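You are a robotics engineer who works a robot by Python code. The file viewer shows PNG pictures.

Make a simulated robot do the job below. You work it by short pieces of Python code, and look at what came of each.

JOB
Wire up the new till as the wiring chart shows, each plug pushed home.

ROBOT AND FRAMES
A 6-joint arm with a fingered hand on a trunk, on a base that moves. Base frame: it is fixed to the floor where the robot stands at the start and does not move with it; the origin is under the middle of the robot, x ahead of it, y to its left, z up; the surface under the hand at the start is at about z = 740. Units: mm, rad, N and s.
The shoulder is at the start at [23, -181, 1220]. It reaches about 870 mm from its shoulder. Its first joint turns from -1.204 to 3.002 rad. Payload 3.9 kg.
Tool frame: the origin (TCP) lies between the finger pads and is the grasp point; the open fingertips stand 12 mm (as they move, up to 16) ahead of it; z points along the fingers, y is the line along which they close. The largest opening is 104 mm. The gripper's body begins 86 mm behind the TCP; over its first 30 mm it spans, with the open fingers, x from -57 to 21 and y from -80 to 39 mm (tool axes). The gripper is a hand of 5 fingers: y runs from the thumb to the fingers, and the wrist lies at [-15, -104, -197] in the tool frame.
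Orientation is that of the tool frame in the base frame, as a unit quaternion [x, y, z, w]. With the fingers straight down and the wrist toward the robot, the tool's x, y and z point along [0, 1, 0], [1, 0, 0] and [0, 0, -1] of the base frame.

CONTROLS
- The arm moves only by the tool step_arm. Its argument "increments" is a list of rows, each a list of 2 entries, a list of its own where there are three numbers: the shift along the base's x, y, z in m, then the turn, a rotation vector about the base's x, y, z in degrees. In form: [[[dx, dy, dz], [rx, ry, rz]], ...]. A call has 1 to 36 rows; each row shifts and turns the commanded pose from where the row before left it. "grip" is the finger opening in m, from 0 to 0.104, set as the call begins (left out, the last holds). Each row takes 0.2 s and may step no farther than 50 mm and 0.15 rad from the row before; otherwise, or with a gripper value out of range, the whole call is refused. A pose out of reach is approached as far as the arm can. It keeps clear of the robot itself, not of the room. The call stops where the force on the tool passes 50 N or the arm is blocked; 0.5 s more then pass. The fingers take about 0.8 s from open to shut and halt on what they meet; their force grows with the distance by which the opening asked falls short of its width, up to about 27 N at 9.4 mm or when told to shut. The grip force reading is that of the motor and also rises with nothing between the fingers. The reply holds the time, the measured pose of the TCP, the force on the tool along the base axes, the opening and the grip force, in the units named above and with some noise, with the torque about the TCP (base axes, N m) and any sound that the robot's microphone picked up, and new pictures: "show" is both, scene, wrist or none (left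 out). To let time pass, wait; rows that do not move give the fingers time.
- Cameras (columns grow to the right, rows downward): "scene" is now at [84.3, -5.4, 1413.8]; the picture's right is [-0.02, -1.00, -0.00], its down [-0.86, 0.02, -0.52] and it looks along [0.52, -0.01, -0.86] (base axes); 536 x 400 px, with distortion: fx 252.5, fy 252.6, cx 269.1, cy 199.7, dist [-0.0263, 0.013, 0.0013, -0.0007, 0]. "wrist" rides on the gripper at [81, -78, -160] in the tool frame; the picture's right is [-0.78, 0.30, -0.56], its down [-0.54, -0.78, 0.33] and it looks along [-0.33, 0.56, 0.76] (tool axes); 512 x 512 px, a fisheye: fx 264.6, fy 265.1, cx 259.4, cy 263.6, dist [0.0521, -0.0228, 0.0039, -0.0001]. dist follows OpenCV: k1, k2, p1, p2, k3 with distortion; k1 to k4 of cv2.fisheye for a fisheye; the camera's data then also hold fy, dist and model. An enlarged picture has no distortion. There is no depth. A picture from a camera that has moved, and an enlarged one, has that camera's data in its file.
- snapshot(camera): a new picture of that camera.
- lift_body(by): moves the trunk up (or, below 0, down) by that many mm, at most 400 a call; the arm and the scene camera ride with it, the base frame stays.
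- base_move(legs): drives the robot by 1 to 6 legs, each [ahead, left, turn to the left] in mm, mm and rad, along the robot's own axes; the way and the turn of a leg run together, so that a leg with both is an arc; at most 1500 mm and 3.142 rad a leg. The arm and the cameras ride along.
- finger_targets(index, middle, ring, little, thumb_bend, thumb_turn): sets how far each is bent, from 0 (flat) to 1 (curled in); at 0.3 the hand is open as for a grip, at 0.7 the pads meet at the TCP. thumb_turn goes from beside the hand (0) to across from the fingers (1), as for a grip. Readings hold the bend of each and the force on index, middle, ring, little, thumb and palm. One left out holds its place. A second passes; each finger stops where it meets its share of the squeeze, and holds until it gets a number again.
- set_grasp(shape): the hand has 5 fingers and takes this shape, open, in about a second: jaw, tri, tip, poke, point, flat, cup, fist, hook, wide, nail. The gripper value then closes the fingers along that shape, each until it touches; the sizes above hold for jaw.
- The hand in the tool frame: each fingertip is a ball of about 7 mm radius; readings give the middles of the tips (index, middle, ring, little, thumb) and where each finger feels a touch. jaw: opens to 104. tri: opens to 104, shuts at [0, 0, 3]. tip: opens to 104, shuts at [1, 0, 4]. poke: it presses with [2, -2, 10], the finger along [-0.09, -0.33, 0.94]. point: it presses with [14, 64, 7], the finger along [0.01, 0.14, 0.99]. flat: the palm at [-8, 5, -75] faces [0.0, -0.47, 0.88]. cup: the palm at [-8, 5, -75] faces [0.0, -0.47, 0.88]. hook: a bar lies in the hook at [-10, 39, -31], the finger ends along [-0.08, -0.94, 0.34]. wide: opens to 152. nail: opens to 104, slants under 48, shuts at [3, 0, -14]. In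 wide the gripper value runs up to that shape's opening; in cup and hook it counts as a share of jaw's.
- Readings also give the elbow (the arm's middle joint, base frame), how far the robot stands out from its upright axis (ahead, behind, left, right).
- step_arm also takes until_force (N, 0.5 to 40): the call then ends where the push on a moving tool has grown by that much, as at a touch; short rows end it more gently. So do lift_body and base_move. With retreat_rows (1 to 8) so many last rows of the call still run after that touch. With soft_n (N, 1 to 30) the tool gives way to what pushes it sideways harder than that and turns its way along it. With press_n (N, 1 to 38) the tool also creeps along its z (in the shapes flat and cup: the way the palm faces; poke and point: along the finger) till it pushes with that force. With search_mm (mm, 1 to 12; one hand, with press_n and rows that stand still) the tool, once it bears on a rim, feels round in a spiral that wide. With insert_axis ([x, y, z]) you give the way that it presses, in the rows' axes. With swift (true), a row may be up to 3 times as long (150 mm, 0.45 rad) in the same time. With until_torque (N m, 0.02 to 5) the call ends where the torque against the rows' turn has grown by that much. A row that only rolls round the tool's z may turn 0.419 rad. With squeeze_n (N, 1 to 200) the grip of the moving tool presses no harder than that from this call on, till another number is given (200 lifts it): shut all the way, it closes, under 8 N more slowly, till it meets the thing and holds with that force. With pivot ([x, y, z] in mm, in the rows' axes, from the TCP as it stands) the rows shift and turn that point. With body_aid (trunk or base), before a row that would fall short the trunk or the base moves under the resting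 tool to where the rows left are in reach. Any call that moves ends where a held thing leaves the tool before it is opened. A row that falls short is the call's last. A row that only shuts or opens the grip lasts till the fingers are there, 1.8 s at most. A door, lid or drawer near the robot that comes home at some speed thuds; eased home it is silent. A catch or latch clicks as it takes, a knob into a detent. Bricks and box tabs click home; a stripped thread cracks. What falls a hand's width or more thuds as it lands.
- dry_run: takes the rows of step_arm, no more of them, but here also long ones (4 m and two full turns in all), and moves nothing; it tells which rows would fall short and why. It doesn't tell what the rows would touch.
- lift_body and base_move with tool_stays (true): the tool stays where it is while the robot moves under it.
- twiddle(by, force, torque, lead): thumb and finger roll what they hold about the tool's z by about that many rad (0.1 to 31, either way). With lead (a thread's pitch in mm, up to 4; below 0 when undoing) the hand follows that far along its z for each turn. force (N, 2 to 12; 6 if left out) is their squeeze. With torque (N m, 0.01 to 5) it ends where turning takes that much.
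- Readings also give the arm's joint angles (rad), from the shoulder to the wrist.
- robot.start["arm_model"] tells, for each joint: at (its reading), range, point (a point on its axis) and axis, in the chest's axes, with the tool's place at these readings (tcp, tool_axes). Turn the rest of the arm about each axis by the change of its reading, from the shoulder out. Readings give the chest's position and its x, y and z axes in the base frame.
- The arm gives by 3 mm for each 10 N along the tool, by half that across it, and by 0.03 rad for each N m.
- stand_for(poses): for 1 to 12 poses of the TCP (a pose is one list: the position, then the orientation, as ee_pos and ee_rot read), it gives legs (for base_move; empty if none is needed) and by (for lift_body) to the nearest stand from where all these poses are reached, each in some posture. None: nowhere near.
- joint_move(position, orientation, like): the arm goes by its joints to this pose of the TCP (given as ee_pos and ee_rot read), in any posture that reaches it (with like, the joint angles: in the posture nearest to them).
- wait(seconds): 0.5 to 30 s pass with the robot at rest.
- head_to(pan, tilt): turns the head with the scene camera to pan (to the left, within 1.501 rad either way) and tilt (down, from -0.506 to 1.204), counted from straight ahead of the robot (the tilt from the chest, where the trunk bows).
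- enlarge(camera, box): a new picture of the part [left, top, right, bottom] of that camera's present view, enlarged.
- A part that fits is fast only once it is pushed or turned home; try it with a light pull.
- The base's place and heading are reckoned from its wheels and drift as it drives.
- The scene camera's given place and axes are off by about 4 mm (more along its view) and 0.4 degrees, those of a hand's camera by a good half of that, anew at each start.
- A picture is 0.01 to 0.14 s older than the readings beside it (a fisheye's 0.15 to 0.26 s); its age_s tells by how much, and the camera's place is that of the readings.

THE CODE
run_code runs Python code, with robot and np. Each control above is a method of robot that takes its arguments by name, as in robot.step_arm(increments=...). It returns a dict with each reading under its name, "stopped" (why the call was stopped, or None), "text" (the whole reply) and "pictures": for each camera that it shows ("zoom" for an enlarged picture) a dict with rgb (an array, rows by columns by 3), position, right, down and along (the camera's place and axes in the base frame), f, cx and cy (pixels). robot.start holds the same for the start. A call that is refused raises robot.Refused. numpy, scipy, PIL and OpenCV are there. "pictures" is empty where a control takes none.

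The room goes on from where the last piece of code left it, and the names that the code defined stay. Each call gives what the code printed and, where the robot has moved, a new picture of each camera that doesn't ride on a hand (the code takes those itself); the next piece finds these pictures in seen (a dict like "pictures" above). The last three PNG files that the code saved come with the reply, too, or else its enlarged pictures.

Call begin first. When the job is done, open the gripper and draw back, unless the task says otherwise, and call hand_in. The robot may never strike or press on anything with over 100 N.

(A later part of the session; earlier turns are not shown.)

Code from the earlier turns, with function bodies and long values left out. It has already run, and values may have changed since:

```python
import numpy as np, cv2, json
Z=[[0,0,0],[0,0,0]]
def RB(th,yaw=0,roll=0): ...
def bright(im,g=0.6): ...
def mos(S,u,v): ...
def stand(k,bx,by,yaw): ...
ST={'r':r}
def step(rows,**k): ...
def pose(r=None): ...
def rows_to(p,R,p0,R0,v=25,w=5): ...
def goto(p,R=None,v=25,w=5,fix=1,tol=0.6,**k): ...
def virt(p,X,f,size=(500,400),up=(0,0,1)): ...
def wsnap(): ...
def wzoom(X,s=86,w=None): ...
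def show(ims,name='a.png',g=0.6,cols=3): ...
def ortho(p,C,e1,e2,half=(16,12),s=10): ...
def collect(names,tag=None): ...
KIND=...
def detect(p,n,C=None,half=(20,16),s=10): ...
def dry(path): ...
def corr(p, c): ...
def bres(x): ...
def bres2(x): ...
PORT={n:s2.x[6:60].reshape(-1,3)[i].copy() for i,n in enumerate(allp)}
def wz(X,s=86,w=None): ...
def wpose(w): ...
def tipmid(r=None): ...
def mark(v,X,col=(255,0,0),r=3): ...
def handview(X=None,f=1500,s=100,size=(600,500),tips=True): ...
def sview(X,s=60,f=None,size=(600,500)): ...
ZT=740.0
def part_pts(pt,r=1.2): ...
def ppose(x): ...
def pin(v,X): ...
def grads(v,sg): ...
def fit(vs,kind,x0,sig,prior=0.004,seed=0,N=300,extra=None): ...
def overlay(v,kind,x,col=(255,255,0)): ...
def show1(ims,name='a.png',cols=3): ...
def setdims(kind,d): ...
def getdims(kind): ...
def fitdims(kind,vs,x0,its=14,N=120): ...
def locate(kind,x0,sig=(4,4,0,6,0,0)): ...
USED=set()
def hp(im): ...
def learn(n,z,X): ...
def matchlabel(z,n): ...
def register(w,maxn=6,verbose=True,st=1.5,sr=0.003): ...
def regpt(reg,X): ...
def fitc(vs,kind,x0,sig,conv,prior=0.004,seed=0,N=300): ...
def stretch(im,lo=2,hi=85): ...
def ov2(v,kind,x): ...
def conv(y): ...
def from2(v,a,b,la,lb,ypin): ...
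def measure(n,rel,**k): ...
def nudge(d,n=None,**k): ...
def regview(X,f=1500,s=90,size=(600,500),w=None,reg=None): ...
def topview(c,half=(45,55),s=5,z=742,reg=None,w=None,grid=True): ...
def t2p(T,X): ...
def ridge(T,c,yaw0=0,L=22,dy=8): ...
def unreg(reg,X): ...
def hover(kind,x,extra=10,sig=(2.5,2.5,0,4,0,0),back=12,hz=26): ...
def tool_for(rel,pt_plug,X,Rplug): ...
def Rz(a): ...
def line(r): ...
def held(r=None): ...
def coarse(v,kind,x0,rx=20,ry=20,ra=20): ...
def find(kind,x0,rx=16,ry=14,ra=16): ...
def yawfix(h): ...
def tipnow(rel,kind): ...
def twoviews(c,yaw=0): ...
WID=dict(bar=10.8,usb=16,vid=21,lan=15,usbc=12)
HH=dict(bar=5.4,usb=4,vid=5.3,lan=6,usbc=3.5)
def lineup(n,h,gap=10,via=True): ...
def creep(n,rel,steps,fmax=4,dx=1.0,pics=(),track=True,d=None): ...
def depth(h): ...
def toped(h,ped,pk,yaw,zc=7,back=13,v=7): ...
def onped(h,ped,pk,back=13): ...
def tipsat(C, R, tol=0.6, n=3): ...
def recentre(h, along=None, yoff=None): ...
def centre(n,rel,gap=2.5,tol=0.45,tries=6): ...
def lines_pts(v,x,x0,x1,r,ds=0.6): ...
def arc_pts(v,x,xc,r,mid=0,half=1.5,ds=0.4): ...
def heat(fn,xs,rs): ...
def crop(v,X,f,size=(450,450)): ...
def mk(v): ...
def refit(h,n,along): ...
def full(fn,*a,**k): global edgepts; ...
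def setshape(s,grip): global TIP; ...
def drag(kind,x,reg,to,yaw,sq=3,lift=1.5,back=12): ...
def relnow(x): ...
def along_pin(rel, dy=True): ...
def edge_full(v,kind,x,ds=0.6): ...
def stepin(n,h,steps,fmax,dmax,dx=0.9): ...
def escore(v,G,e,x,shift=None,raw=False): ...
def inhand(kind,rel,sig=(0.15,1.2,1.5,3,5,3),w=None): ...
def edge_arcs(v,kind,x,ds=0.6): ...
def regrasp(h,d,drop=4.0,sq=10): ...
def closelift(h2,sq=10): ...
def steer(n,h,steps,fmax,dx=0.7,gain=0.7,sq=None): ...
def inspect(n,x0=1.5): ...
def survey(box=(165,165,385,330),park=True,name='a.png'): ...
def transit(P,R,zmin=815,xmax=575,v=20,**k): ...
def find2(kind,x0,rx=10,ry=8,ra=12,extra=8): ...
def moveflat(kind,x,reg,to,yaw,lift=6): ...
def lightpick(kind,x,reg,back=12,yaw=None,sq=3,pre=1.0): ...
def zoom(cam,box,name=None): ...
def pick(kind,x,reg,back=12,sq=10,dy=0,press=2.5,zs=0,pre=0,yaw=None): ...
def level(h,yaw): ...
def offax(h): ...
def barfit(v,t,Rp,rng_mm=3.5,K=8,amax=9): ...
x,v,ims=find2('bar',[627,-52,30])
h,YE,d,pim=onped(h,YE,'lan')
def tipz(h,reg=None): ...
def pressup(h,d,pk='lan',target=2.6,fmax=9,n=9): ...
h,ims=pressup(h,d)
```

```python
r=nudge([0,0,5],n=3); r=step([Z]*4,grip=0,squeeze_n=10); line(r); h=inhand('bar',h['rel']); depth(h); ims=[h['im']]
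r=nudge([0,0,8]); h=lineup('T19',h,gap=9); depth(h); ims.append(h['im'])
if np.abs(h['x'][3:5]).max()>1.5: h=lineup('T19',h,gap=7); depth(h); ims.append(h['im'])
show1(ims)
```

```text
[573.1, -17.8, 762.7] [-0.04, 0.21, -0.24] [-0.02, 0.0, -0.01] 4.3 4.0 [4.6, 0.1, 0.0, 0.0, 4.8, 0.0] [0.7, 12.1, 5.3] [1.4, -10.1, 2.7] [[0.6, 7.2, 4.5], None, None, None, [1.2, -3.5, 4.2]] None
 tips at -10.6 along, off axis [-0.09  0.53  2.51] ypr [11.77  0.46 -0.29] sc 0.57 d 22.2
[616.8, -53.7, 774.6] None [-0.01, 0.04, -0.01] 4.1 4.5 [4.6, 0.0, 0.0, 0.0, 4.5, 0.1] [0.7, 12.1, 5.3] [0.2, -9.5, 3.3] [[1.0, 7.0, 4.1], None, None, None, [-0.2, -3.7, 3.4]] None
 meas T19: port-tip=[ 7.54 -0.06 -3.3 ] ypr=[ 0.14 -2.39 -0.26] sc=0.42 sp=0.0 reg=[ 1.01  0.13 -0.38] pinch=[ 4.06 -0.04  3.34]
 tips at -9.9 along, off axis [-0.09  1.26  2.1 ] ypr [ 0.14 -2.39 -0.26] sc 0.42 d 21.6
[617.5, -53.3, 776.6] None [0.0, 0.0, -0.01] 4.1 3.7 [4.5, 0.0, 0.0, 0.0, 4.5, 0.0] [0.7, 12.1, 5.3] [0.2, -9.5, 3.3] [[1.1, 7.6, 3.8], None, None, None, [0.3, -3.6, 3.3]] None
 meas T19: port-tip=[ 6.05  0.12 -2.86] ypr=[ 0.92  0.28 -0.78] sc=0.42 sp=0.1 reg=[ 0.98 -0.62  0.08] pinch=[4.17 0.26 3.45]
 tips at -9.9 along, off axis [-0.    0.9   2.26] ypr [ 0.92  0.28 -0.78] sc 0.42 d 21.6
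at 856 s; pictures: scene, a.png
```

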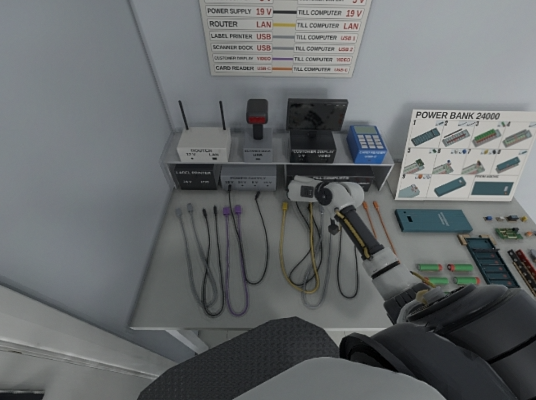

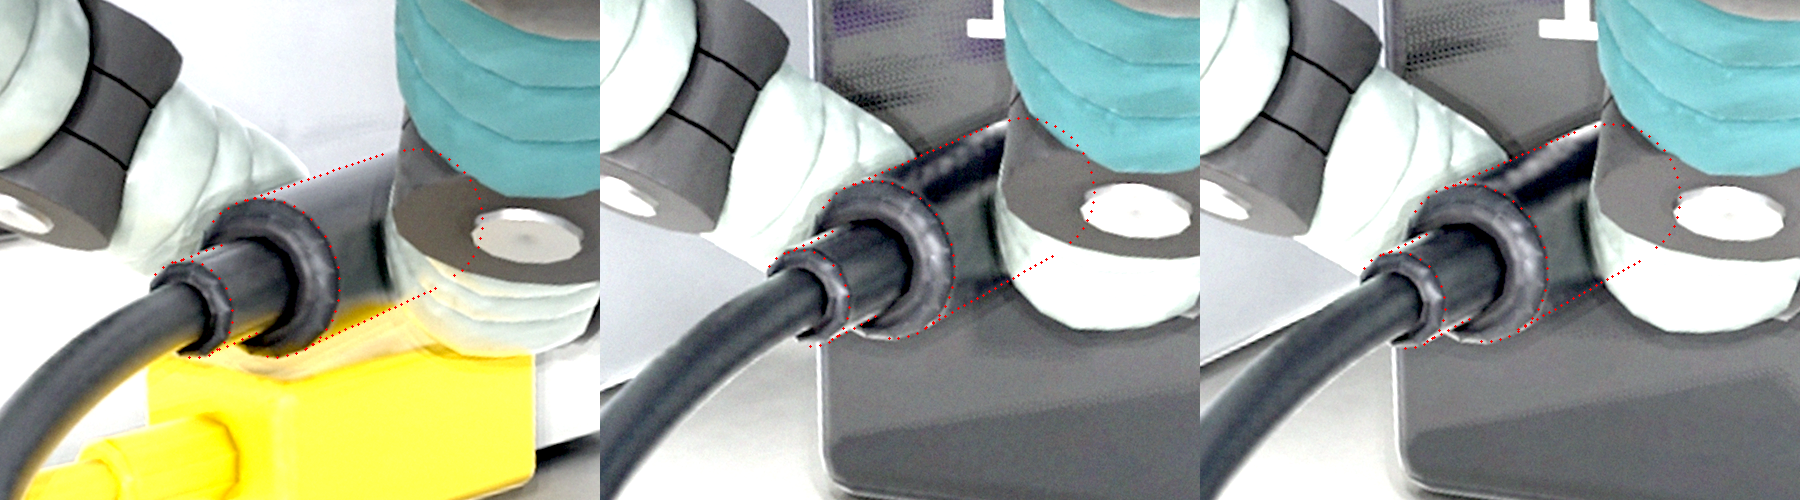

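```python
centre('T19',h['rel'],gap=1.8,tol=0.35); h=measure('T19',h['rel']); im0=h['im']
h,ims=stepin('T19',h,9,1.6,5,dx=0.7); depth(h); show1([im0]+ims[-2:])
```

```text
centred [ 1.58  0.13 -0.09] 1
 meas T19: port-tip=[ 1.61 -0.79 -0.56] ypr=[ 3.52 -0.59 -0.87] sc=0.44 sp=0.1 reg=[ 0.95 -0.37 -0.24] pinch=[4.05 0.23 3.34]
 meas T19: port-tip=[ 1.03 -1.13  0.55] ypr=[ 5.11 -0.8  -0.76] sc=0.45 sp=0.0 reg=[ 1.05  1.47 -0.04] pinch=[4.35 0.52 3.6 ]
   F [-0.46, -0.37, -0.39] [-0.05, 0.02, -0.01] [4.6, 0.0, 0.0, 0.0, 4.4, 0.1] 
 meas T19: port-tip=[ 0.15 -1.44  0.61] ypr=[ 5.23  0.06 -0.81] sc=0.45 sp=0.1 reg=[0.92 0.09 0.43] pinch=[4.41 1.06 3.59]
   F [-1.11, 0.81, 0.06] [0.03, 0.0, 0.04] [5.3, 0.0, 0.1, 0.0, 4.2, 0.1] 
 meas T19: port-tip=[-0.35 -1.39  0.58] ypr=[ 6.25  0.74 -0.82] sc=0.45 sp=0.1 reg=[0.93 0.14 0.25] pinch=[4.4  1.07 3.59]
   F [-1.57, 1.26, -0.63] [-0.01, 0.0, 0.04] [5.5, 0.1, 0.1, 0.0, 4.3, 0.0] 
 meas T19: port-tip=[-1.41  1.21 -0.91] ypr=[ 4.8   1.5  -0.84] sc=0.46 sp=0.1 reg=[ 0.69  0.16 -0.5 ] pinch=[ 3.41 -0.06  2.86]
   F [-2.17, 1.5, -0.28] [0.01, 0.01, 0.03] [10.5, 0.0, 0.0, 0.0, 8.6, 0.0] 
 tips at -10.8 along, off axis [-0.03  1.17  2.56] ypr [ 4.8   1.5  -0.84] sc 0.46 d 18.2
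at 863 s; pictures: scene, a.png
```

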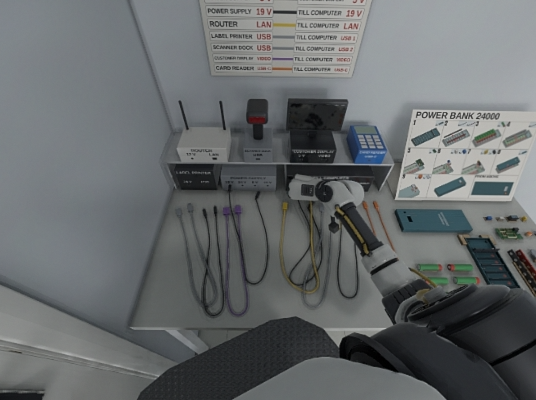

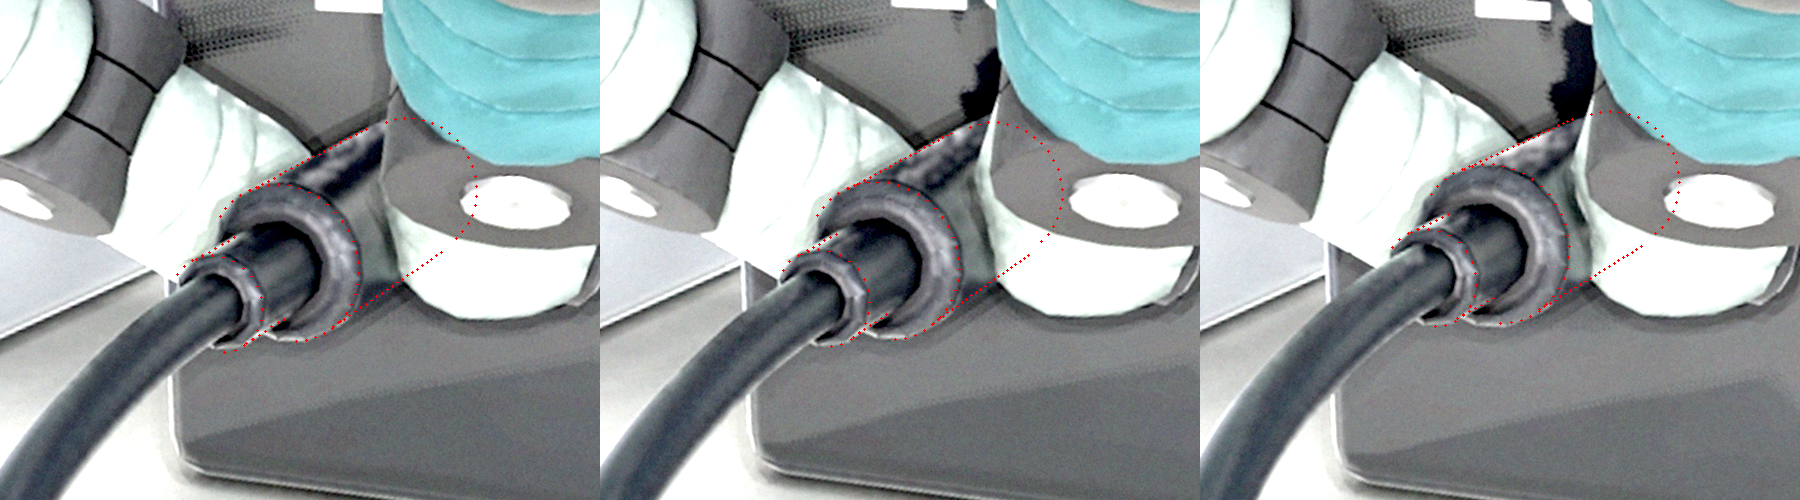

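```python
h,ims=steer('T19',h,2,4,dx=0.0); h,ims2=steer('T19',h,4,4,dx=0.6); depth(h); show1((ims+ims2)[-3:])
```

```text
meas T19: port-tip=[-1.03 -0.24 -0.04] ypr=[ 6.15 -0.07 -0.71] sc=0.45 sp=0.0 reg=[ 1.59  0.53 -0.77] pinch=[4.03 0.34 3.36]
   F [-0.84, 0.62, -0.11] [5.0, 0.0, 0.0, 0.0, 4.4, 0.0] 
 meas T19: port-tip=[-1.19 -0.98  0.15] ypr=[ 3.71  0.89 -0.75] sc=0.44 sp=0.1 reg=[ 0.33  0.41 -0.6 ] pinch=[4.28 0.72 3.53]
   F [-0.73, 0.62, -0.01] [4.7, 0.1, 0.0, 0.0, 4.6, 0.0] 
 meas T19: port-tip=[-1.16 -1.17  0.26] ypr=[ 3.89  0.95 -0.74] sc=0.44 sp=0.0 reg=[ 0.41  0.48 -0.66] pinch=[4.3  0.76 3.54]
   F [-0.73, 0.5, -0.15] [4.7, 0.1, 0.1, 0.1, 4.3, 0.0] 
 meas T19: port-tip=[-1.67  1.32 -0.97] ypr=[-2.24  0.27 -0.81] sc=0.44 sp=0.1 reg=[ 0.01 -0.52  1.14] pinch=[ 3.63 -0.41  3.06]
   F [-1.94, -0.6, 0.06] [6.9, 0.1, 0.0, 0.1, 7.7, 0.0] 
 meas T19: port-tip=[-2.39  1.37 -0.94] ypr=[-0.98 -0.58 -0.8 ] sc=0.44 sp=0.0 reg=[ 0.39 -0.77  1.16] pinch=[ 3.98 -0.21  3.38]
   F [-2.39, -0.55, 0.04] [8.7, 0.0, 0.0, 0.0, 9.0, 0.0] 
 meas T19: port-tip=[-2.79  1.08 -0.96] ypr=[-1.87  1.98 -0.81] sc=0.44 sp=0.2 reg=[1.7  0.49 0.17] pinch=[ 3.8  -0.13  3.22]
   F [-3.61, -0.75, -0.4] [9.2, 0.1, 0.0, 0.0, 9.9, 0.0] 
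 tips at -11.3 along, off axis [0.16 1.97 2.68] ypr [-1.87  1.98 -0.81] sc 0.44 d 20.0
at 871 s; pictures: scene, a.png
```

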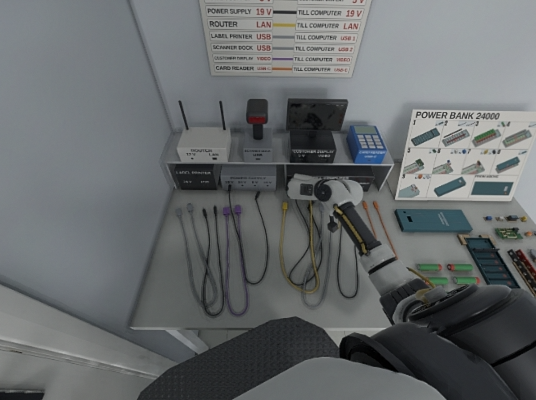

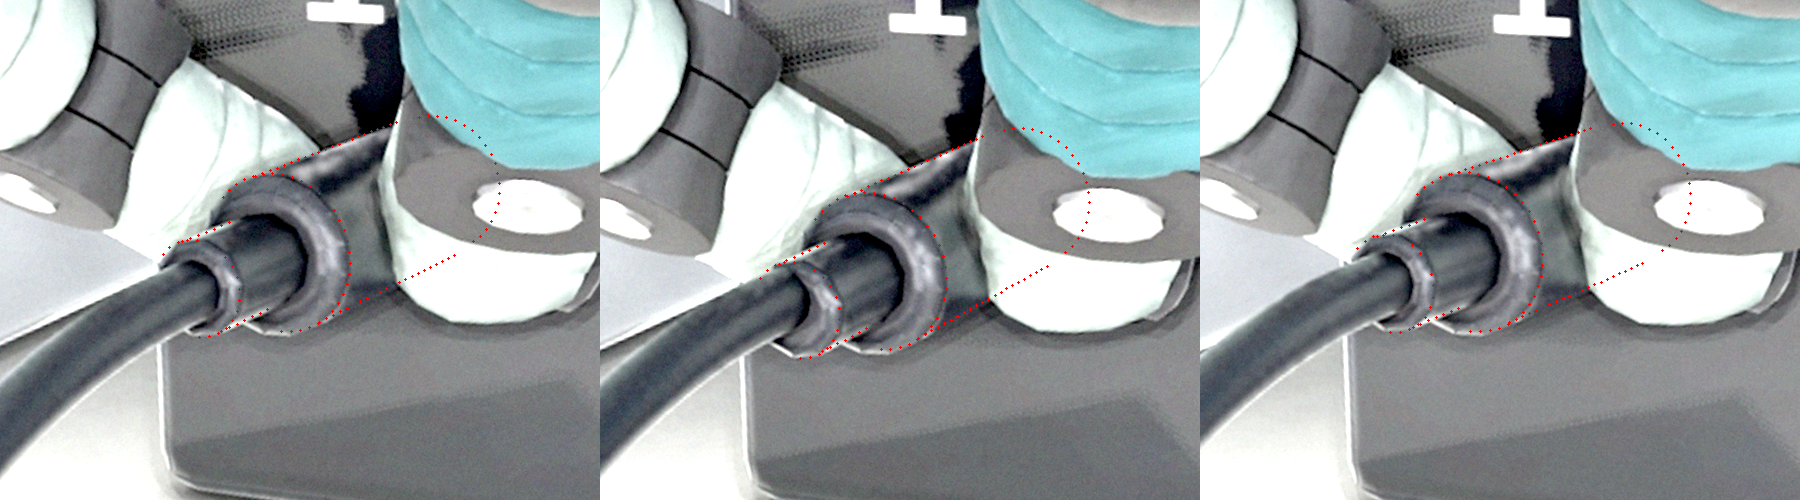

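```python
h,ims=steer('T19',h,5,7,dx=0.7); depth(h); show1(ims[-3:])
```

```text
meas T19: port-tip=[-3.17  1.28 -0.88] ypr=[-0.65 -0.46 -0.74] sc=0.44 sp=0.1 reg=[ 0.95 -0.4   0.54] pinch=[ 3.88 -0.2   3.28]
   F [-4.43, -0.21, 0.1] [9.7, 0.0, 0.1, 0.1, 9.5, 0.0] 
 meas T19: port-tip=[-3.17  1.24 -0.88] ypr=[-0.45 -0.39 -0.74] sc=0.44 sp=0.1 reg=[ 0.85 -0.37  0.48] pinch=[ 3.87 -0.17  3.27]
   F [-4.37, 0.24, 0.81] [9.7, 0.0, 0.0, 0.0, 9.5, 0.0] 
 meas T19: port-tip=[-3.35 -0.58  0.2 ] ypr=[ 1.34 -0.24 -0.77] sc=0.43 sp=0.1 reg=[ 0.91 -0.46  0.44] pinch=[4.33 0.74 3.72]
   F [-5.11, -0.37, 0.35] [9.7, 0.0, 0.0, 0.0, 9.7, 0.1] 
 meas T19: port-tip=[-4.18 -0.77 -0.02] ypr=[ 1.03  0.68 -0.82] sc=0.42 sp=0.1 reg=[0.49 0.64 0.21] pinch=[4.29 0.83 3.69]
   F [-5.2, 0.06, 0.23] [9.5, 0.1, 0.0, 0.0, 9.9, 0.0] 
 meas T19: port-tip=[-4.64 -0.51  0.16] ypr=[ 0.05 -0.59 -0.84] sc=0.44 sp=0.2 reg=[0.47 0.66 0.33] pinch=[4.45 0.81 3.83]
   F [-6.41, -0.25, 0.62] [9.7, 0.1, 0.1, 0.0, 10.0, 0.0] 
 tips at -11.1 along, off axis [-0.04  0.92  3.44] ypr [ 0.05 -0.59 -0.84] sc 0.44 d 20.0
at 876 s; pictures: scene, a.png
```

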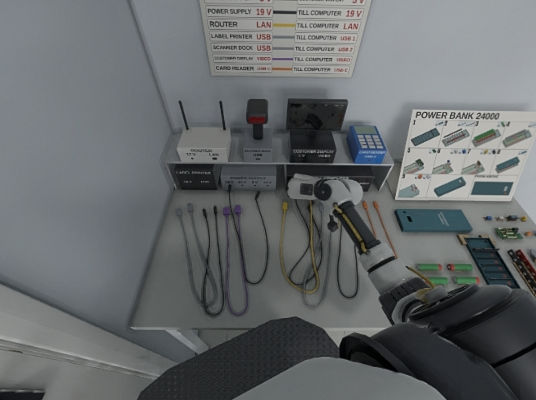

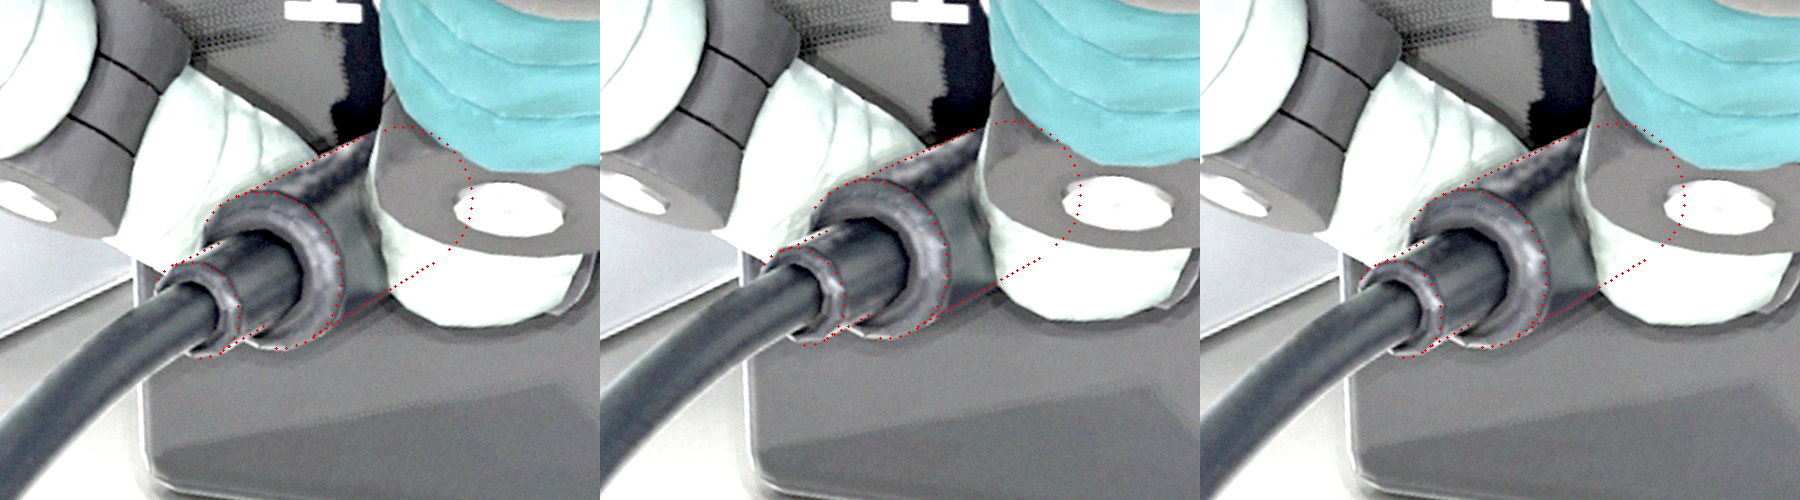

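```python
h,ims=steer('T19',h,9,16,dx=0.8,sq=18); depth(h); show1(ims[-3:])
```

```text
meas T19: port-tip=[-4.81 -0.51 -0.02] ypr=[ 0.17 -0.87 -0.83] sc=0.44 sp=0.2 reg=[ 0.23  0.58 -0.26] pinch=[3.99 0.8  3.4 ]
   F [-6.92, -0.58, 0.44] [17.8, 0.0, 0.0, 0.1, 18.5, 0.1] 
 meas T19: port-tip=[-5.34 -0.6   0.12] ypr=[-0.17  0.16 -0.71] sc=0.43 sp=0.1 reg=[ 0.6   0.06 -0.32] pinch=[4.07 0.88 3.47]
   F [-8.07, -0.54, 0.37] [17.9, 0.1, 0.0, 0.0, 18.7, 0.1] 
 meas T19: port-tip=[-5.49 -0.85  0.06] ypr=[ 0.04  0.76 -0.71] sc=0.43 sp=0.0 reg=[ 0.48  0.14 -0.24] pinch=[4.06 1.02 3.47]
   F [-8.36, -1.0, 0.32] [18.1, 0.0, 0.0, 0.1, 18.8, 0.0] 
 meas T19: port-tip=[-6.11 -0.49 -0.05] ypr=[-0.77 -1.05 -0.78] sc=0.43 sp=0.1 reg=[ 0.37 -0.19  0.66] pinch=[4.12 0.9  3.52]
   F [-10.17, -0.78, 0.3] [18.2, 0.1, 0.0, 0.0, 19.0, 0.1] 
 meas T19: port-tip=[-6.33 -0.69 -0.06] ypr=[ 0.31  0.02 -0.77] sc=0.43 sp=0.1 reg=[ 0.24 -0.17  0.58] pinch=[4.1  1.04 3.5 ]
   F [-10.8, 0.15, 0.37] [18.8, 0.1, 0.0, 0.0, 18.3, 0.0] 
 meas T19: port-tip=[-6.46  0.74 -0.85] ypr=[-1.13 -1.1  -0.77] sc=0.43 sp=0.0 reg=[ 1.11 -0.74 -0.08] pinch=[3.77 0.31 3.19]
   F [-10.69, 0.79, -0.12] [18.9, 0.0, 0.0, 0.0, 18.2, 0.0] 
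 meas T19: port-tip=[-7.07 -0.81 -0.01] ypr=[-0.09  0.56 -0.78] sc=0.43 sp=0.1 reg=[0.22 0.39 0.19] pinch=[4.07 1.25 3.53]
   F [-11.62, -0.28, 0.35] [19.2, 0.1, 0.0, 0.0, 19.4, 0.0] 
 meas T19: port-tip=[-9.49 -0.51 -0.13] ypr=[-0.52 -0.5  -0.73] sc=0.44 sp=0.1 reg=[ 1.77  0.25 -0.47] pinch=[4.   1.05 3.46]
   F [-8.85, -0.49, 0.19] [18.6, 0.0, 0.1, 0.0, 19.0, 0.0] ['heard: snap']
 tips at -11.3 along, off axis [-0.02  0.33  2.71] ypr [-0.52 -0.5  -0.73] sc 0.44 d 17.4
at 885 s; pictures: scene, a.png
```

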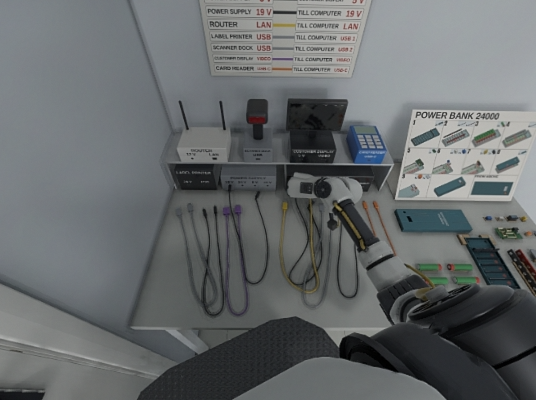

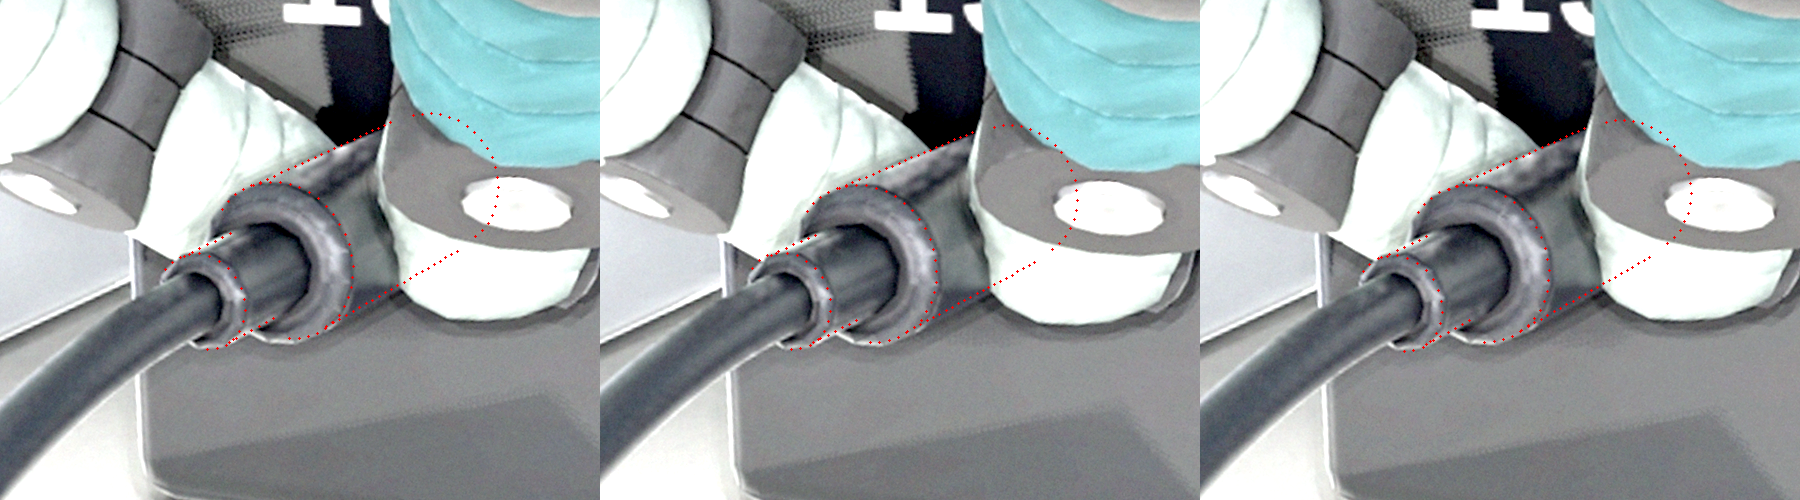

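```python
def release(n,back=2.5):
    k=KIND[n]; r=nudge([0.8,0,0]); r=step([Z]*3); print(' home F',r['mean force']); r=nudge([-back-1,0,0]); r=step([Z]*4,grip=(WID[k]+11)/1000); r=nudge([-12,0,20]); USED.add(n); return inspect(n)
show1([release('T19')]); print(USED)
```

```text
home F [-9.21, -0.45, 0.34]
 seated T19 gap [-0.83 -0.05 -0.19] [ 0.18 -0.21 -0.  ] 0.5
{'T19', 'TLAN', 'P12'}
at 891 s; pictures: scene, a.png
```

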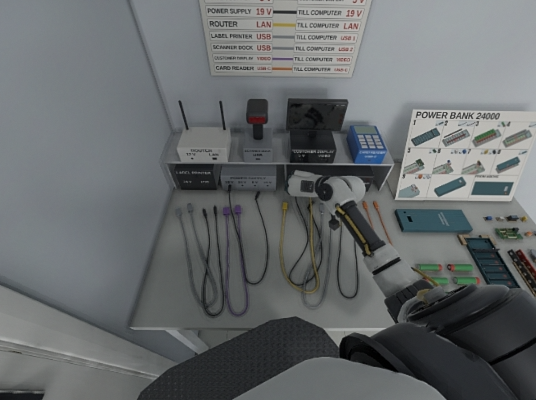

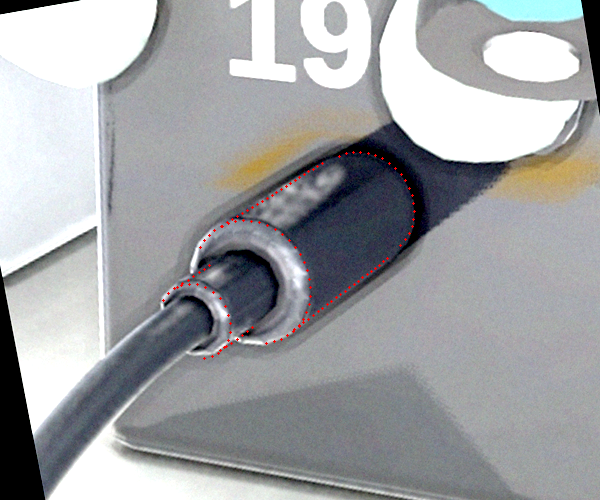

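```python
print({k:ST['r'][k] for k in ST['r'] if k not in('pictures','text')})
c=np.array([-28,47,0.])
def emu(path,dl,sh=(0,0)):
    Rr=Rz(-np.degrees(dl)); return dry([(c+Rr@(np.array(P,float)-c-[sh[0],sh[1],0]),Rr@R) for P,R in path])
Rw=RB(50,0,4)
for dl in (0.25,0.4,0.55):
    print('==',dl)
    print('L',emu([([570,0,820],Rw),([570,200,820],Rw),([634,318,772],Rw),([560,318,772],Rw),([548,335,750],RB(50,24,4)),([548,335,800],RB(28,24,0)),([560,254,750],RB(50,20,4)),([570,277,895],Rw),([636,277,895],Rw)],dl)[:600])
    print('R',emu([([570,-150,820],Rw),([634,-150,772],Rw),([570,-200,790],Rw),([634,-294,772],Rw),([583,-334,750],Rw),([590,-279,895],Rw),([634,-279,895],Rw),([590,-133,895],Rw),([634,-63,895],Rw)],dl)[:600])
```

```text
{'stopped': None, 'time_s': 891.2, 'ee_pos': [622.8, -51.7, 792.7], 'ee_rot': [0.006, 0.914, 0.03, 0.404], 'wrist_force': [0.2, 0.3, 0.6], 'mean force': [0.57, 0.08, -0.16], 'wrist_torque': [-0.01, -0.01, -0.01], 'finger_gap': 21.7, 'gripper_force': 0.0, 'shape': 'tip', 'bend': [0.61, 0.93, 0.95, 0.96, 0.61, 1.0], 'finger forces': [0.1, 0.0, 0.0, 0.1, 0.0, 0.1], 'fingertips': [[0.7, 18.5, 4.8], [-8.7, -3.9, -46.6], [-24.8, -6.9, -55.3], [-36.3, -8.8, -61.8], [0.0, -19.1, 3.6]], 'joint angles': [0.129, 0.52, 0.0, 1.663, 0.986, -0.771, -1.557], 'elbow': [180.8, -239.9, 940.0], 'trunk travel left (down, up)': [-325.0, 132.0], 'robot x, y, heading': [-28.2, 47.1, 0.42], 'stands out': [578.0, 325.0, 284.0, 457.0], 'chest position': [-43.8, 35.3, 1221.1], 'chest axes': [[0.9129, 0.4053, -0.0478], [-0.4056, 0.914, 0.0032], [0.045, 0.0165, 0.9989]], 'head pan, tilt': [-0.421, 0.85]}
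== 0.25
L would fall short: row 4, 5 (row 4: the arm would meet the robot's body; short by 17.0 mm and 0.0 rad; another posture of the arm reaches the last pose; with body_aid the robot looks for a place from which the rows are in reach)
fingertips at the last pose, as now bent (base frame): [[680.0, 121.0, 894.0], [641.0, 106.0, 932.0], [645.0, 101.0, 950.0], [646.0, 98.0, 962.0], [670.0, 86.0, 892.0]]
R would fall short: row 1, 2, 3, 4, 6, 7, 8, 9 (row 1: the arm can't take that pose from this posture; short by 86.0 mm and 0.087 rad; the last pose is in reach with the trunk moved by 50.0 mm; with body_aid the robot looks for a place from which the rows are in reach)
fingertips at the last pose, as now bent (base frame): [[594.0, -208.0, 894.0], [555.0, -223.0, 932.0], [559.0, -228.0, 950.0], [560.0, -231.0, 962.0], [584.0, -243.0, 892.0]]
== 0.4
L would fall short: row 1 (row 1: the arm can't take that pose from this posture; short by 42.0 mm and 0.087 rad; another posture of the arm reaches the last pose; with body_aid the robot looks for a place from which the rows are in reach)
fingertips at the last pose, as now bent (base frame): [[683.0, 15.0, 894.0], [642.0, 5.0, 932.0], [645.0, -1.0, 950.0], [646.0, -3.0, 962.0], [668.0, -19.0, 892.0]]
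R would fall short: row 1, 2, 3, 4, 5, 6, 7, 8, 9 (row 1: the arm can't take that pose from this posture; short by 181.0 mm and 0.209 rad; the last pose is in reach with the trunk moved by 100.0 mm; with body_aid the robot looks for a place from which the rows are in reach)
fingertips at the last pose, as now bent (base frame): [[549.0, -298.0, 894.0], [508.0, -307.0, 932.0], [511.0, -313.0, 950.0], [512.0, -315.0, 962.0], [534.0, -331.0, 892.0]]
== 0.55
L would fall short: row 1, 2 (row 1: the arm can't take that pose from this posture; short by 127.0 mm and 0.227 rad; another posture of the arm reaches the last pose; with body_aid the robot looks for a place from which the rows are in reach)
fingertips at the last pose, as now bent (base frame): [[670.0, -91.0, 894.0], [629.0, -94.0, 932.0], [631.0, -100.0, 950.0], [631.0, -103.0, 962.0], [650.0, -122.0, 892.0]]
R would fall short: row 1, 2, 3, 4, 5, 6, 7, 8, 9 (row 1: the arm can't take that pose from this posture; short by 278.0 mm and 0.349 rad; no clear posture reaches the last pose from here; it does with the base -141.0 mm ahead and 141.0 to the left; with body_aid the robot looks for a place from which the rows are in reach)
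fingertips at the last pose, as now bent (base frame): [[491.0, -380.0, 894.0], [449.0, -383.0, 932.0], [451.0, -389.0, 950.0], [452.0, -392.0, 962.0], [471.0, -411.0, 892.0]]
at 891 s; pictures: scene
```

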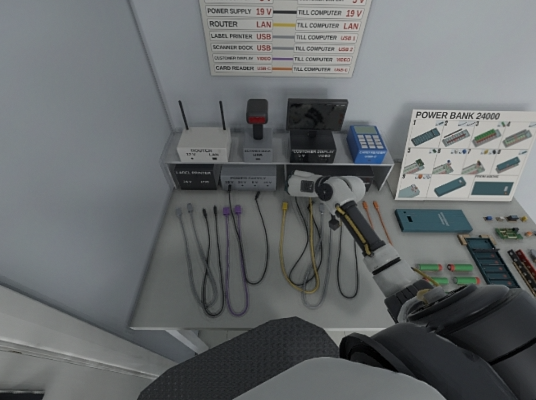

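```python
goto([560,-40,850],RB(45,10,0),fix=0)
r1=robot.head_to(pan=1.2,tilt=1.2); r2=robot.head_to(pan=0.3,tilt=1.2); r3=robot.head_to(pan=-1.3,tilt=1.2); ST['r']=robot.head_to(pan=-0.42,tilt=0.85)
show([r1['pictures']['scene'],r2['pictures']['scene'],r3['pictures']['scene']]); print(robot.start['text'][:1500])
```

```text
time_s: 0.0
ee_pos: [445.4, -246.2, 1120.8]
ee_rot: [0.707, 0.707, 0.001, -0.001]
wrist_force: [0.4, 0.3, -0.8]
wrist_torque: [-0.01, -0.02, -0.03]
finger_gap: 103.1
gripper_force: 0.0
shape: jaw
bend: [0.3, 0.3, 0.3, 0.3, 0.3, 0.97]
finger forces: [0.0, 0.1, 0.0, 0.0, 0.0, 0.0]
fingertips: [[5.7, 57.5, 2.6], [-10.7, 59.7, 3.4], [-27.4, 59.0, 0.1], [-42.2, 57.2, -19.2], [-0.3, -58.3, 2.3]]
joint angles: [-0.105, 2.539, 0.0, 2.405, 1.22, -0.436, 1.496]
elbow: [93.8, -370.4, 1486.0]
trunk travel left (down, up): [-325.0, 132.0]
robot x, y, heading: [-0.4, 1.2, -0.002]
stands out: [521.0, 284.0, 284.0, 448.0]
chest position: [-16.2, -3.8, 1220.2]
chest axes: [[0.9988, 0.0001, -0.048], [0.0, 1.0, 0.0029], [0.048, -0.0029, 0.9988]]
head pan, tilt: [-0.017, 0.981]
at 900 s; pictures: scene, a.png
```

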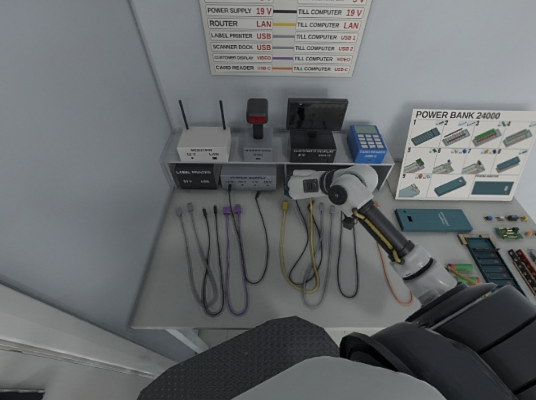

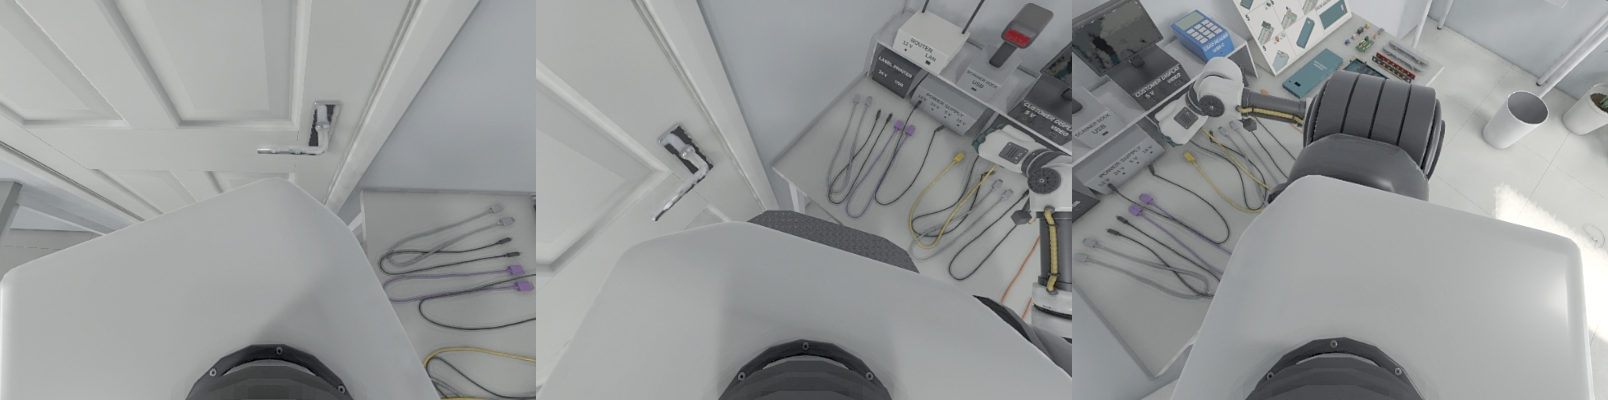

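```python
r=robot.base_move(legs=[[0,0,0.38]]); ST['r']=r; print(r['stopped'],r['robot x, y, heading'],r['ee_pos'],r['stands out'],r['joint angles']); ST['r']=robot.head_to(pan=-0.72,tilt=0.85)
REG=[]
for P in ([590,230,805],[590,120,805]):
    goto(P,RB(45,0,0),fix=0); ST['r']=robot.wait(seconds=0.6); w=wsnap(); reg=register(w,st=4,sr=0.005); REG.append(reg); print([ (n,np.round(regpt(reg,PORT[n])-PORT[n],1).tolist()) for n in('L24','P24','P19')])
show([w])
```

```text
stopped in leg 1: the robot was blocked (no touch is felt); the commanded pose is now the measured one [-32.4, 46.1, 0.751] [554.4, 154.5, 853.1] [521.0, 325.0, 284.0, 468.0] [-0.005, 0.684, 0.0, 1.993, 1.019, -0.92, -1.391]
 reg P24:0.11 P24*:0.05 P12*:0.04 P5:0.06 P5*:0.09 LUSB:0.06 LUSB*:0.06 [-0.02  0.    0.29] [ 0.28  2.66 -0.3 ]
[('L24', [-0.6, 3.8, -0.4]), ('P24', [0.4, 3.8, -0.3]), ('P19', [0.8, 3.8, -0.3])]
 reg P19:0.06 P19*:0.02 P5:0.03 P5*:0.05 P24:0.05 LUSB:0.09 LUSB*:0.05 R12*:0.37 L24*:0.10 [-0.02  0.13  0.14] [-0.03  2.24 -0.14]
[('L24', [-0.9, 2.8, -0.8]), ('P24', [-0.4, 2.8, -0.7]), ('P19', [-0.2, 2.8, -0.7])]
at 908 s; pictures: scene, a.png
```

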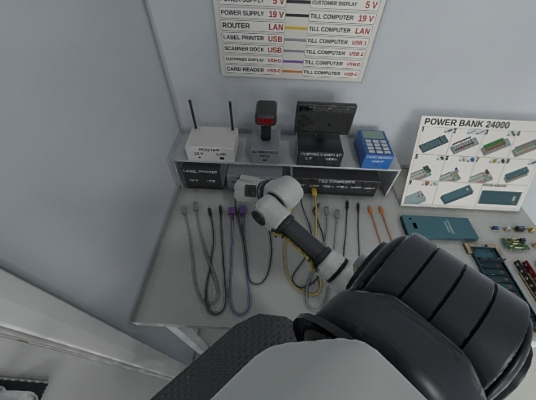

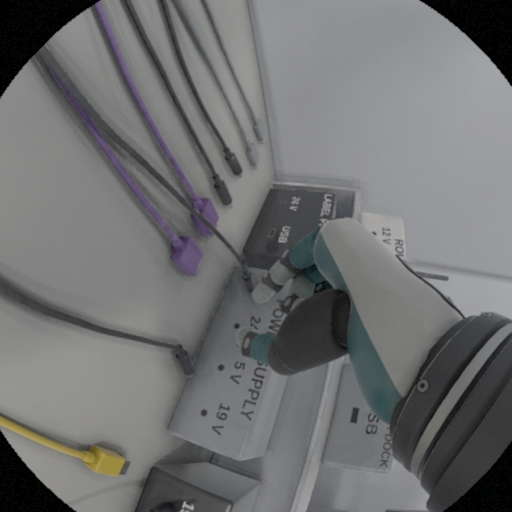

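```python
def remap(REG):
    old={n:PORT[n].copy() for n in PORT}
    for n in PORT:
        q=np.mean([unreg(r_,old[n]) for r_ in REG],0); PORT[n]=np.r_[q[:2],old[n][2]]
    print({n:(PORT[n]-old[n]).round(1).tolist() for n in('L24','P19','TUSBC')})
remap(REG)
print(dry([([570,200,820],Rw),([634,315,772],Rw),([570,315,772],Rw),([548,332,750],RB(50,24,4)),([548,332,800],RB(28,24,0)),([548,247,750],RB(50,20,4)),([570,274,895],Rw),([636,274,895],Rw)])[:300])
print(dry([([620,65,800],RB(28,-22)),([620,70,750],RB(50,-22,4)),([570,70,770],RB(50,0,4)),([570,0,800],RB(50,0,4)),([575,-24,750],RB(50,-6,4))])[:300])
x,v,ims=find2('bar',[571,216,11]); A2=x; 
v2=regview([560,160,745],f=1200,s=130); PU1,s1=full(coarse,v2,'vid',[569,178,ZT+5.3,9,0,0],8,6,8); PU2,s2=full(coarse,v2,'vid',[571.5,139,ZT+5.3,8,0,0],8,6,8); print(PU1,s1,PU2,s2)
show1(ims+[ov2(v2,'vid',PU1),ov2(v2,'vid',PU2)])
```

```text
{'L24': [0.7, -3.3, 0.0], 'P19': [-0.3, -3.3, 0.0], 'TUSBC': [-1.5, -3.3, 0.0]}
every row is in reach
fingertips at the last pose, as now bent (base frame): [[640.0, 293.0, 893.0], [606.0, 268.0, 930.0], [610.0, 264.0, 948.0], [612.0, 262.0, 961.0], [639.0, 256.0, 891.0]]
every row is in reach
fingertips at the last pose, as now bent (base frame): [[581.0, -6.0, 748.0], [544.0, -27.0, 785.0], [548.0, -31.0, 803.0], [550.0, -33.0, 816.0], [576.0, -42.0, 746.0]]
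 find [569.81 215.04 745.4   11.32   0.     0.  ] 0.59 [ 0.26 -2.04 -0.33]
 find2 [569.81 215.15 745.3   11.24   0.     0.  ] 0.66
[566.38 176.65 745.3    7.08   0.     0.  ] 0.6233154317680023 [569.98 138.3  745.3    7.34  -0.     0.  ] 0.4869557881249696
at 914 s; pictures: scene, a.png
```

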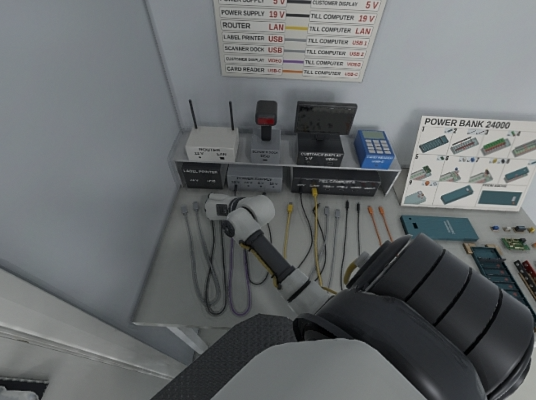

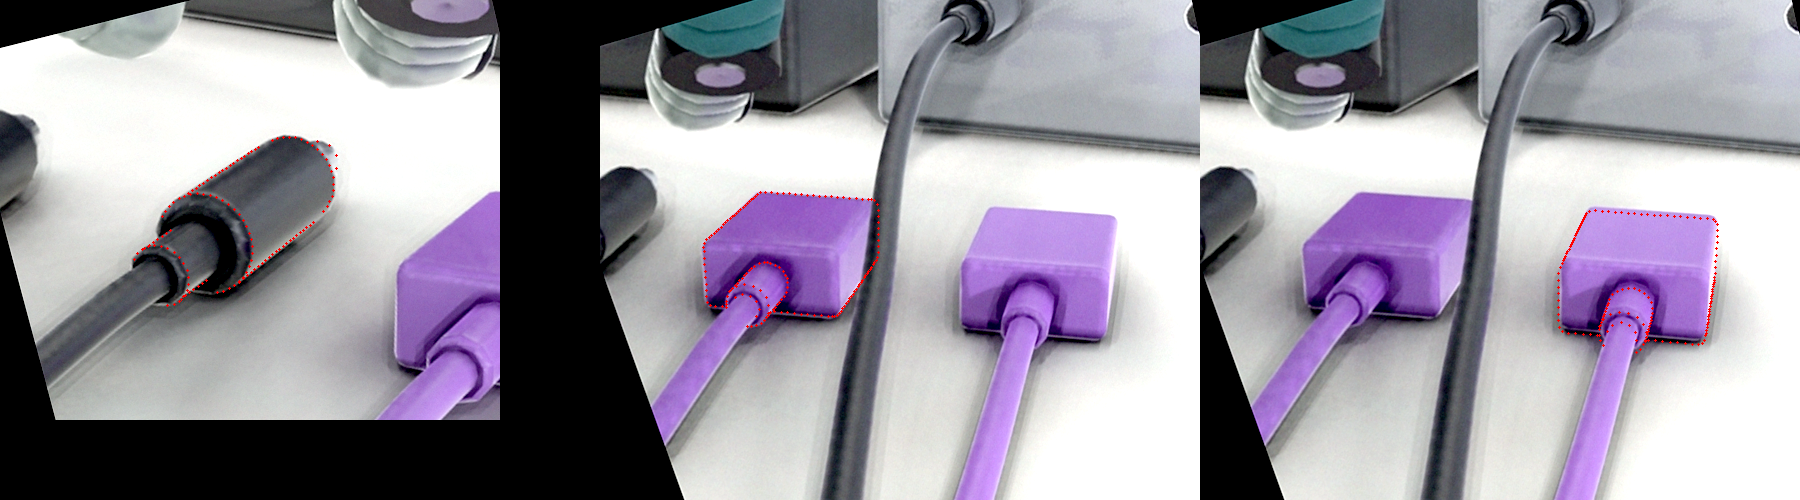

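```python
h=lightpick('bar',A2,v['reg'],back=12,sq=3,pre=2.0); ims=[h['im']]
toped(h,PU1,'vid',10,zc=4,v=5); assert held()
h,PU1,d,pim=onped(h,PU1,'vid'); ims+=[h['im'],pim]; show1(ims)
assert h['sc']>0.4 and np.abs(d[:2]).max()<8
h,im2=pressup(h,d+[0,1.5,0],pk='vid'); show1(ims+im2[-3:])
```

```text
down z 751.0 F [-0.66, -0.44, 4.4] shut z 750.6 5.9 [4.8, 0.0, 0.0, 0.0, 3.7, 0.0] [-0.21, -0.28, 3.15] 
 tips at -10.2 along, off axis [ 0.02 -0.21  4.83] ypr [ 7.92 -0.16 -0.04] sc 0.55 d 21.6
 held True [550.9, 176.7, 765.3]
 tips at -10.7 along, off axis [-0.14  0.15  4.97] ypr [10.99 -1.3  -0.54] sc 0.55 d 21.0
 ped [567.29 170.61 745.3    5.92   0.     0.  ] 0.46 to go [ 0.95 -2.65 -3.53]
  press F [-0.1, -0.06, 2.38] ff 3.9,4.5 off 4.4 abs 4.6 d 21.2 ypr [11.06  0.08 -0.6 ] sc 0.51
  press F [-0.12, -0.24, 3.99] ff 4.1,4.3 off 4.0 abs 4.1 d 21.2 ypr [11.32  0.14 -0.62] sc 0.51
  press F [-0.63, -0.24, 4.94] ff 4.3,4.4 off 3.9 abs 3.9 d 21.2 ypr [11.8   0.12 -0.62] sc 0.50
  press F [-0.3, -0.84, 5.69] ff 4.3,5.2 off 3.3 abs 3.6 d 21.6 ypr [11.72  0.14 -0.39] sc 0.48
  press F [-0.89, -0.17, 5.63] ff 4.5,5.0 off 3.3 abs 3.5 d 21.6 ypr [11.84  0.38 -0.39] sc 0.49
  press F [-0.37, -0.09, 6.21] ff 5.0,5.6 off 2.3 abs 2.8 d 21.6 ypr [12.29  0.13 -0.49] sc 0.49
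at 934 s; pictures: scene, a.png
```

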